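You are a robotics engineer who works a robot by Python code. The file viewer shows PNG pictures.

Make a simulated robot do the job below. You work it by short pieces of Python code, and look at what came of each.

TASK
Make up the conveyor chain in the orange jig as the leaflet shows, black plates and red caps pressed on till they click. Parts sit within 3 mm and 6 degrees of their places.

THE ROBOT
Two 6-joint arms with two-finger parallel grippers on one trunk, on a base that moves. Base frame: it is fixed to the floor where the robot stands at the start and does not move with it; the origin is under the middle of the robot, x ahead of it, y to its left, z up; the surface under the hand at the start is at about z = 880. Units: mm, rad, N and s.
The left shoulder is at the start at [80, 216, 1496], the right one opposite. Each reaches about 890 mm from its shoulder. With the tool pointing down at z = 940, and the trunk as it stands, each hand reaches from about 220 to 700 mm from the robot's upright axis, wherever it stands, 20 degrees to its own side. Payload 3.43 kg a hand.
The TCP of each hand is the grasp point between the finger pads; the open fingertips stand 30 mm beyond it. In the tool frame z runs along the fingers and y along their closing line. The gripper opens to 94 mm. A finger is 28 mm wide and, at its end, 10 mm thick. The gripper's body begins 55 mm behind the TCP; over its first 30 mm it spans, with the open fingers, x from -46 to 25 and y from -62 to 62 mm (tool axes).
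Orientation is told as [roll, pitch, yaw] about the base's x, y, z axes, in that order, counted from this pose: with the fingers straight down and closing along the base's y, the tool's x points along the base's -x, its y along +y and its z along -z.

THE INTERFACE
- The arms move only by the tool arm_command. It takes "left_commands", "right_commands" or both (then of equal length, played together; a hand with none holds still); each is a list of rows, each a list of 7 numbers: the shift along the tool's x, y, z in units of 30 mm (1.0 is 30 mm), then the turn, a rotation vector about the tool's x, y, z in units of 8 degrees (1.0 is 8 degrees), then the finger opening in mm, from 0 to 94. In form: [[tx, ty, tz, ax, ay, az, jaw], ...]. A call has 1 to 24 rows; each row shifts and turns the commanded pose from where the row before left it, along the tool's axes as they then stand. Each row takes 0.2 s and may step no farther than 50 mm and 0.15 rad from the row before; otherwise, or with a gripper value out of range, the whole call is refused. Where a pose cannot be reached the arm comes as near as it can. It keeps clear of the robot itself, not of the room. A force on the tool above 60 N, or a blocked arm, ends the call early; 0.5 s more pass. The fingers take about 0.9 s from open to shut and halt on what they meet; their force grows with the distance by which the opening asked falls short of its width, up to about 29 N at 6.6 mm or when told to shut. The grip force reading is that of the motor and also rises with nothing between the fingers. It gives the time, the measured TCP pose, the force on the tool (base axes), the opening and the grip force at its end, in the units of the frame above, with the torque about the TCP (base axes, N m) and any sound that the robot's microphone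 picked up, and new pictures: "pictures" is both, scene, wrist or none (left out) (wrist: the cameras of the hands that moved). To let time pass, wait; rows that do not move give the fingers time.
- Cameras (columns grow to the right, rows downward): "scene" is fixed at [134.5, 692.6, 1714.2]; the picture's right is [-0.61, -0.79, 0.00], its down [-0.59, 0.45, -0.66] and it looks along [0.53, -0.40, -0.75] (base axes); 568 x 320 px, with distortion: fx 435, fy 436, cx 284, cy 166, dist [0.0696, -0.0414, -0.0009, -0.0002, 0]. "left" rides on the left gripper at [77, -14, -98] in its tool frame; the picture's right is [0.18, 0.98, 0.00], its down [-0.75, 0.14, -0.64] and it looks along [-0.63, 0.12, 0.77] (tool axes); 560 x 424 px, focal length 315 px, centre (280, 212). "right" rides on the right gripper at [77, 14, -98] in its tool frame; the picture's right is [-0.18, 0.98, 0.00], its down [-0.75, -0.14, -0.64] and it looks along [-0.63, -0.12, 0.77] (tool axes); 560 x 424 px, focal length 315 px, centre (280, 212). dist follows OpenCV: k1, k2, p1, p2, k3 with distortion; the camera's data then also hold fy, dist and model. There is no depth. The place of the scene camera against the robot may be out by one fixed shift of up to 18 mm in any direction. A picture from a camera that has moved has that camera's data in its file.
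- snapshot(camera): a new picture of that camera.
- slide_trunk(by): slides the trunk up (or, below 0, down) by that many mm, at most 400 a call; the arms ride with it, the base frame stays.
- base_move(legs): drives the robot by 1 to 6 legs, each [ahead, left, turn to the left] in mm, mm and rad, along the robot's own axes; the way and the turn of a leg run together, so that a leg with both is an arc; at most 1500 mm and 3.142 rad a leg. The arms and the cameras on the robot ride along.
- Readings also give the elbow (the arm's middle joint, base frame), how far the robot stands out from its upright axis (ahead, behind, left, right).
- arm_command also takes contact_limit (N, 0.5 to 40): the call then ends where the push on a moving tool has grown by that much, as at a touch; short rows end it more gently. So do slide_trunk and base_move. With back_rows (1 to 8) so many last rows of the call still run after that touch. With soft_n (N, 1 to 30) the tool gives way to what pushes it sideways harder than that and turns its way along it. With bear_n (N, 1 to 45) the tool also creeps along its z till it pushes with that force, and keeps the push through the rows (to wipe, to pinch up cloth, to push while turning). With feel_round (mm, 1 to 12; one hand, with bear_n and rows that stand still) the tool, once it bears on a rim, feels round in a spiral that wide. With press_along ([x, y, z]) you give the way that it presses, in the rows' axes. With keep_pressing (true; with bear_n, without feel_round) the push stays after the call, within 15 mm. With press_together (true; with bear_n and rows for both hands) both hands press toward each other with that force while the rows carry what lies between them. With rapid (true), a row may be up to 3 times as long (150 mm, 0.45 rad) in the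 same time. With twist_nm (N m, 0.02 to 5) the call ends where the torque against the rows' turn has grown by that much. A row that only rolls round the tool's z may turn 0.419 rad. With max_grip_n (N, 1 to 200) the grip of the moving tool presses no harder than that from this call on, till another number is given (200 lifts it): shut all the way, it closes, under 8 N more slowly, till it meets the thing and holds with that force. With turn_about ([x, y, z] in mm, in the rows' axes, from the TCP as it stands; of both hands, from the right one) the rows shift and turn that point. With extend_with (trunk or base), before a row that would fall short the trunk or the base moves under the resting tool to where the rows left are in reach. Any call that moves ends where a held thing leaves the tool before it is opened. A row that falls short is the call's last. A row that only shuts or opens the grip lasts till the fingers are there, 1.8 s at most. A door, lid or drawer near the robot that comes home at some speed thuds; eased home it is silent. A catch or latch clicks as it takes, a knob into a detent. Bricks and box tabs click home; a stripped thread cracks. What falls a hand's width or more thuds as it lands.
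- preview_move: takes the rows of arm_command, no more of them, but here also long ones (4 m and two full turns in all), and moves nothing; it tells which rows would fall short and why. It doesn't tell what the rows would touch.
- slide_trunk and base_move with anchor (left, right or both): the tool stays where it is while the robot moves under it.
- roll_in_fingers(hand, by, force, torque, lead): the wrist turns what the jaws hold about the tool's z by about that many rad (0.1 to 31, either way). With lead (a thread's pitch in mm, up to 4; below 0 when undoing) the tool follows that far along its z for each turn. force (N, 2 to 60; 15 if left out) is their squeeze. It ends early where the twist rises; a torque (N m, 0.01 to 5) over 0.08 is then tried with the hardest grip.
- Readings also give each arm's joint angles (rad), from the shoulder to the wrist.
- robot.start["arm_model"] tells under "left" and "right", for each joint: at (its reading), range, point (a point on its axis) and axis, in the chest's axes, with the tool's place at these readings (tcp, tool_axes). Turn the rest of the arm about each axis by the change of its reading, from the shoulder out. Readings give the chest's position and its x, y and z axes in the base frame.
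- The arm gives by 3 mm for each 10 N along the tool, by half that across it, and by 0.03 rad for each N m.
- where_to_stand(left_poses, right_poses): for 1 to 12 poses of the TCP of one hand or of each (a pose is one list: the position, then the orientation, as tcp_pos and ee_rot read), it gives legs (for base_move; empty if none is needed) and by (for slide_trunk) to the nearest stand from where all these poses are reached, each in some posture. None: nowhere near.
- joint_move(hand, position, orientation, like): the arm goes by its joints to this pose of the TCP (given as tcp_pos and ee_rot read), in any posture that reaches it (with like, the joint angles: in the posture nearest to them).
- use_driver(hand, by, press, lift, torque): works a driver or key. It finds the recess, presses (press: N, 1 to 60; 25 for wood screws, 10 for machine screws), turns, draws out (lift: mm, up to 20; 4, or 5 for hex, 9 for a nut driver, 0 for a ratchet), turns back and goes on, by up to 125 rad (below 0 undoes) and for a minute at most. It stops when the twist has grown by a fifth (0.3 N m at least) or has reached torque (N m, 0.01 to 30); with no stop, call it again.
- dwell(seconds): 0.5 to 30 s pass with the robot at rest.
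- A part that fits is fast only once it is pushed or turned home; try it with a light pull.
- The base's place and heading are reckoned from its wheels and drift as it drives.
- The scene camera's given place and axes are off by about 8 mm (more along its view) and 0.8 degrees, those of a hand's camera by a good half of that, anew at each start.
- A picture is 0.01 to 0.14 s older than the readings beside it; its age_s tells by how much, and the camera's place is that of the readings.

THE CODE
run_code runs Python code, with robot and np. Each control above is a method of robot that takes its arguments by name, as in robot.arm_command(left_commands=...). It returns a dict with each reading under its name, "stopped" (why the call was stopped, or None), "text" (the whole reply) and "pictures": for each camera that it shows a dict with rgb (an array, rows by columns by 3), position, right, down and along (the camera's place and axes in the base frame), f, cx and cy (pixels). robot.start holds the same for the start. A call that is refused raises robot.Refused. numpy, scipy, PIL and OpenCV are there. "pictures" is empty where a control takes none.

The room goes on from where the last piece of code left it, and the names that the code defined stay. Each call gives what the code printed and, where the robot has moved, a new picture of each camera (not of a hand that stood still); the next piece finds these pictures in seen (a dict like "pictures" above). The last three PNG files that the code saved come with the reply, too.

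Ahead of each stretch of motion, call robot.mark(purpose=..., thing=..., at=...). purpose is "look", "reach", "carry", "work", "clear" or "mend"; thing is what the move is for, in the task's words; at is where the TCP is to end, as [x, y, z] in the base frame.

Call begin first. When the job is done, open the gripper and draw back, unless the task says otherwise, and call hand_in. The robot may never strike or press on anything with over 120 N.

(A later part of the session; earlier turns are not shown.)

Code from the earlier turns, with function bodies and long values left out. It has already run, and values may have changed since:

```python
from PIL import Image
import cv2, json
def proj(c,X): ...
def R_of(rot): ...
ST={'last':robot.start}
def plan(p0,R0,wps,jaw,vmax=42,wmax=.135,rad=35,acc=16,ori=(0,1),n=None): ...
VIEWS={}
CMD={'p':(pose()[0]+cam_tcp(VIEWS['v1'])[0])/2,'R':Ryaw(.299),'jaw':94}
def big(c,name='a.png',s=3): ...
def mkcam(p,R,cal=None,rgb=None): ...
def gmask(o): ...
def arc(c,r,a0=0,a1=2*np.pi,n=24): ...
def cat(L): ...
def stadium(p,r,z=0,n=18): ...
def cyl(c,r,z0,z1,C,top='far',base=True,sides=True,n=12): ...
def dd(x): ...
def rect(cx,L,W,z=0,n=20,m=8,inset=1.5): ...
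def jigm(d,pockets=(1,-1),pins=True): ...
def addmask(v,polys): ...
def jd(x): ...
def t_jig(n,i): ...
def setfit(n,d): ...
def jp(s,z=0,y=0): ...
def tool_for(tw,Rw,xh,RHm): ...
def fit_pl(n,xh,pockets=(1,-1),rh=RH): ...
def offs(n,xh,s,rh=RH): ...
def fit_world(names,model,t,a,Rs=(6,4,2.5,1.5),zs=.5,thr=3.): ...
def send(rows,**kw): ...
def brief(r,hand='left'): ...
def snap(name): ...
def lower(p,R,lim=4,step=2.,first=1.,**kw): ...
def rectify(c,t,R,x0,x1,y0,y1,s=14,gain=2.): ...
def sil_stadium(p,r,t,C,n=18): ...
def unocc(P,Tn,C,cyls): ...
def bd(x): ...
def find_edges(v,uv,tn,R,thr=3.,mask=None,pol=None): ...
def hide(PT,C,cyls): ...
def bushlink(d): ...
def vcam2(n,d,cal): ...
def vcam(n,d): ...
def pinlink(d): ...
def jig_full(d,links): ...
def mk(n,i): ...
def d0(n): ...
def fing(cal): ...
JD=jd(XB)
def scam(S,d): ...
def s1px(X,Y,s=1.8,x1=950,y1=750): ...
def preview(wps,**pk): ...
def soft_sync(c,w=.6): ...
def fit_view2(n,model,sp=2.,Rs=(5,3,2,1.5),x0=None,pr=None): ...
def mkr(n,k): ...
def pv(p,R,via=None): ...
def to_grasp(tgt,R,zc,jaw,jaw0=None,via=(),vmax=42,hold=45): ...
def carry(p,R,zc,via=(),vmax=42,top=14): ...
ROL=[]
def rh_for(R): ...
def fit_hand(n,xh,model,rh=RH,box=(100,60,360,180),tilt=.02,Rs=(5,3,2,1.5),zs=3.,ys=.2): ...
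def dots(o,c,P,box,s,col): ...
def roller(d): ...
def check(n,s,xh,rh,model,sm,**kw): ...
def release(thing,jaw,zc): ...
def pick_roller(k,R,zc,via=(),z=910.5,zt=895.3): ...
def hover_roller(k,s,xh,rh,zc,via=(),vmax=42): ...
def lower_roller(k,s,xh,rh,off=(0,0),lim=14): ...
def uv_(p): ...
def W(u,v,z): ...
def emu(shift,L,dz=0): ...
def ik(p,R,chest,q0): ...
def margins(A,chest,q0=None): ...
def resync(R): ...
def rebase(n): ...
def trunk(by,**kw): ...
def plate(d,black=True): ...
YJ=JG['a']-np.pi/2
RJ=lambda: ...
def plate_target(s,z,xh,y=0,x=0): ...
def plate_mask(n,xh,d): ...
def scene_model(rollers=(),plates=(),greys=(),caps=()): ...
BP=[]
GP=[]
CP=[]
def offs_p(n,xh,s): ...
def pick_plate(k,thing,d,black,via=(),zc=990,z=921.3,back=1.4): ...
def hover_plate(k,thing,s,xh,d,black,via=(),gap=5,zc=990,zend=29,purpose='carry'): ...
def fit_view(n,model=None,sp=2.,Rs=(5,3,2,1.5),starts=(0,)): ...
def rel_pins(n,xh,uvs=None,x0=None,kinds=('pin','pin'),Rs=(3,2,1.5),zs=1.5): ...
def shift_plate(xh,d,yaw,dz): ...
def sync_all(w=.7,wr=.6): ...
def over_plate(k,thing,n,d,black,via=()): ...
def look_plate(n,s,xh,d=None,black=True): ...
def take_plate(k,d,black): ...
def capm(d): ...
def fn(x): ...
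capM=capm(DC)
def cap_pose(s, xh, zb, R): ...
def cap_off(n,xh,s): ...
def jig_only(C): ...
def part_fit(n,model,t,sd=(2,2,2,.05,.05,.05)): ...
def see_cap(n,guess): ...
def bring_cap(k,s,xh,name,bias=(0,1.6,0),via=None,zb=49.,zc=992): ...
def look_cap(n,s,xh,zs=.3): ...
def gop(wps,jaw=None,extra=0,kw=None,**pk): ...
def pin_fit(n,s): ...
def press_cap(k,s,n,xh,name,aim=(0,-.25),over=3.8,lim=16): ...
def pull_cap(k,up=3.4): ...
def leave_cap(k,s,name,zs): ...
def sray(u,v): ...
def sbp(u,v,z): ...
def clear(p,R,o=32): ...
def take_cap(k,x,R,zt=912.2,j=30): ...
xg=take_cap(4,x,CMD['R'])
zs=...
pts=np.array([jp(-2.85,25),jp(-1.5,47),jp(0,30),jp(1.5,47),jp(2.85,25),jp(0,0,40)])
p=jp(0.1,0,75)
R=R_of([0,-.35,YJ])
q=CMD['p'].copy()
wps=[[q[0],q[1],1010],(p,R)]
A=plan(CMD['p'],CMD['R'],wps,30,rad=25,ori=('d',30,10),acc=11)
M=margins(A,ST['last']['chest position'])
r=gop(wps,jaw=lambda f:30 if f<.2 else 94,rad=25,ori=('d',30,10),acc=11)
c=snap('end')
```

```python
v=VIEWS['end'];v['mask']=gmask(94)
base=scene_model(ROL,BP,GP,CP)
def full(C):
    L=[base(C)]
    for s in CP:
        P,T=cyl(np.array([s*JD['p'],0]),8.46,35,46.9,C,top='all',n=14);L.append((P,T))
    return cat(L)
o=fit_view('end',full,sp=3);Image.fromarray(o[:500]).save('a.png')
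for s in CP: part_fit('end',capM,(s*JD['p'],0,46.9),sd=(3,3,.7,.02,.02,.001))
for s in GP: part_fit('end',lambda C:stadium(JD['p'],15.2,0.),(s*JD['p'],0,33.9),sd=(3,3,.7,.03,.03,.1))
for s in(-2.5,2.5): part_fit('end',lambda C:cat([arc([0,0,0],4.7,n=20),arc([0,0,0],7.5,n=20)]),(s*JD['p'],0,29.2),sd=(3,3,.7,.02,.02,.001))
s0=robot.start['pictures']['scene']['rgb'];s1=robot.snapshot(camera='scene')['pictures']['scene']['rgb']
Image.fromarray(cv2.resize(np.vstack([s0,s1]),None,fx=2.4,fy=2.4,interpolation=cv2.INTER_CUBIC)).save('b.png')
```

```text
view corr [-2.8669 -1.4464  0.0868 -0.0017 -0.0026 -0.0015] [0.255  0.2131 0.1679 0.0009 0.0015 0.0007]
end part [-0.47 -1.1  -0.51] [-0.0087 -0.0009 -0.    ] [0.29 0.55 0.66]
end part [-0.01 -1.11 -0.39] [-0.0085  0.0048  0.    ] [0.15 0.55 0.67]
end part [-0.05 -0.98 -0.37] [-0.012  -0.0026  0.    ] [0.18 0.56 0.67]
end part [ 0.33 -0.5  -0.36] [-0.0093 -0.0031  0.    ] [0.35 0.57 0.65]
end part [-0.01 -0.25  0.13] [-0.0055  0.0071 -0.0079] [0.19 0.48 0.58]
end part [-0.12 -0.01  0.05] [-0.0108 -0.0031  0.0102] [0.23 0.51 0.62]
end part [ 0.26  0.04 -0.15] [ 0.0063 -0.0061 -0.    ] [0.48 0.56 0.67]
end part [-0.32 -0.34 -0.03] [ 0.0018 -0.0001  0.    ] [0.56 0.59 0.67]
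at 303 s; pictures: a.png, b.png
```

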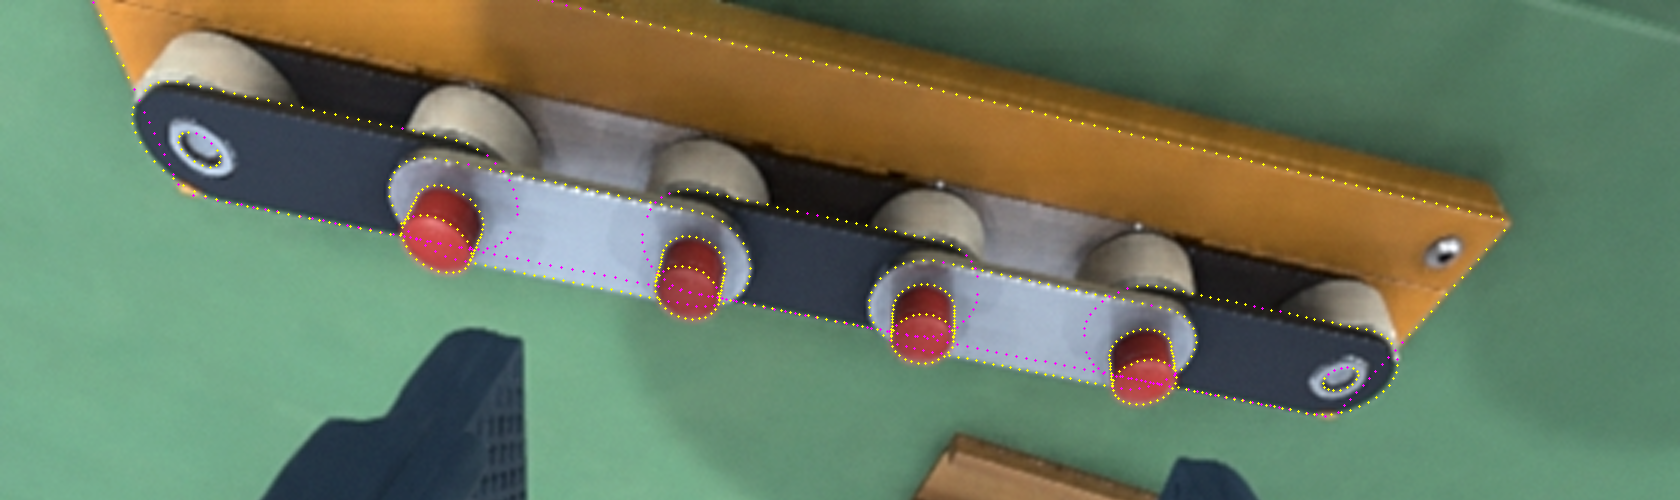

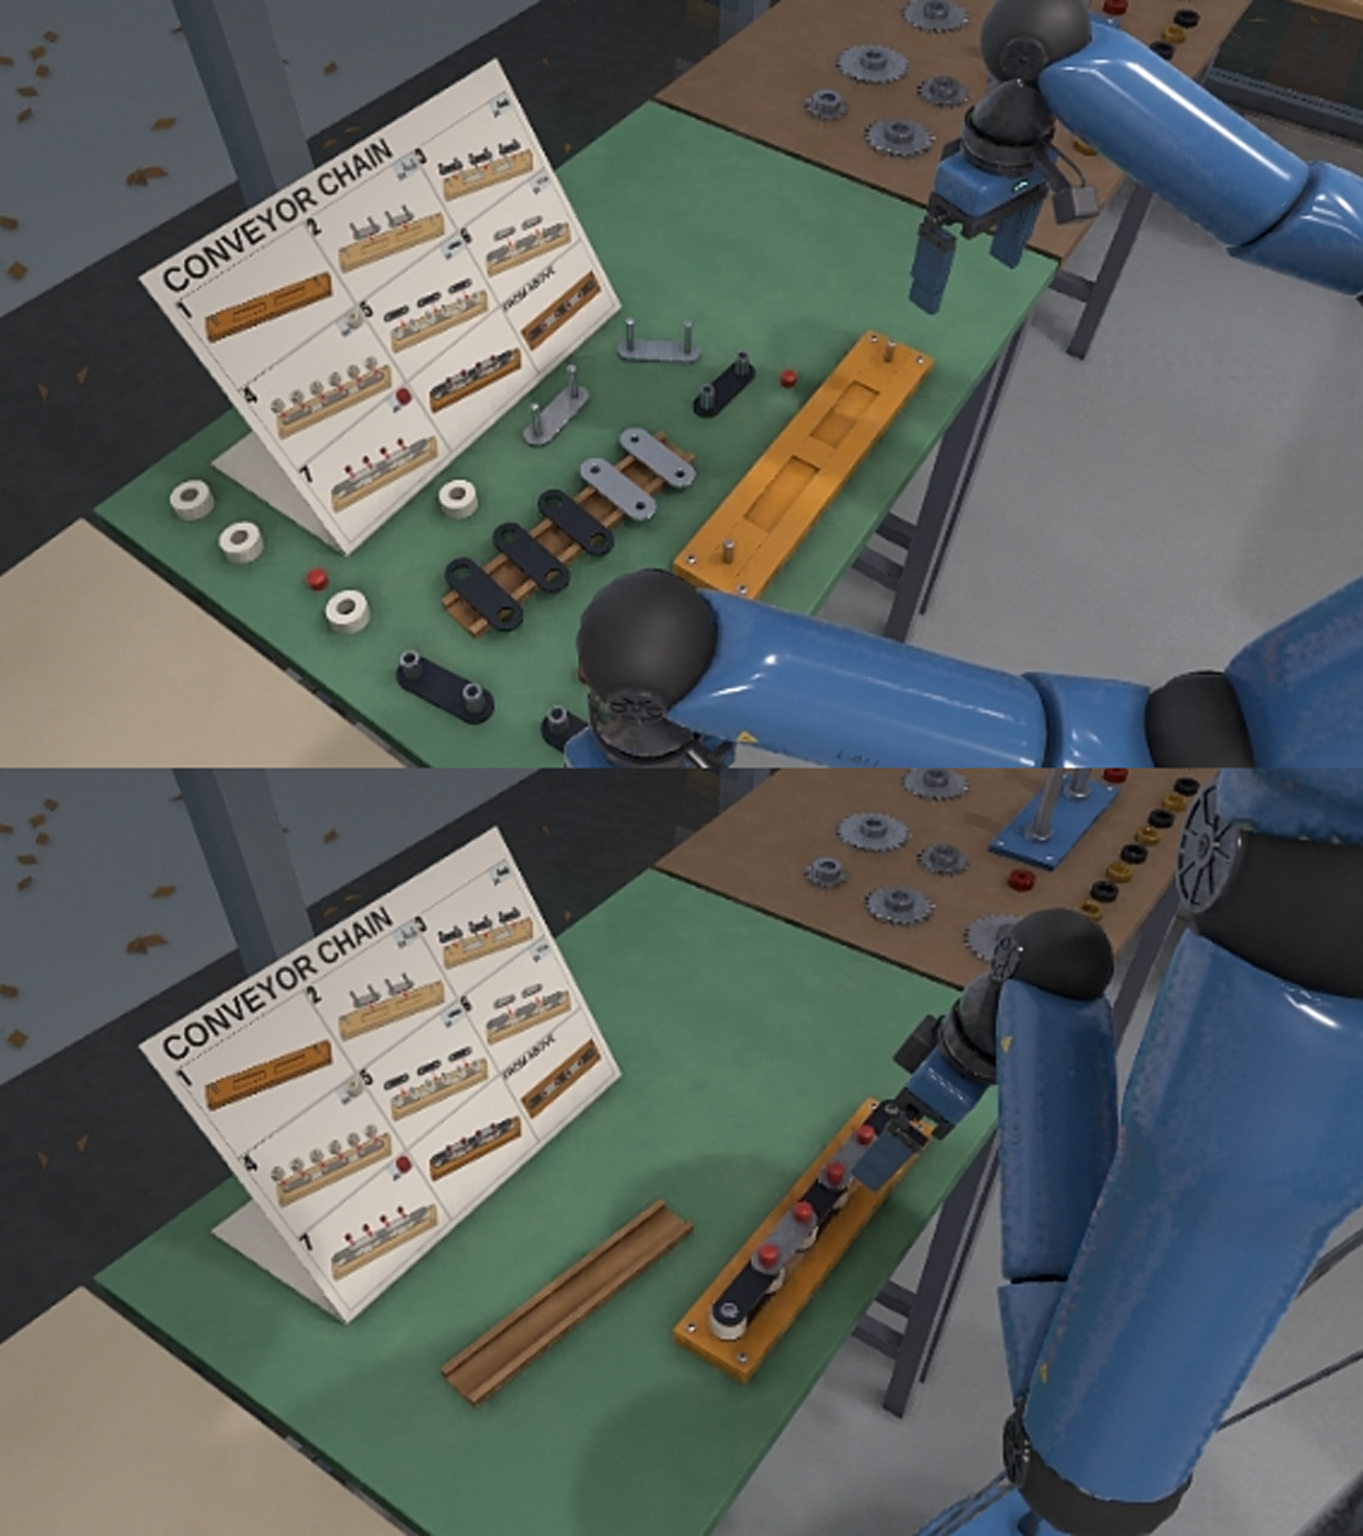

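Request:
hand_in()

```text
Handed in.
```

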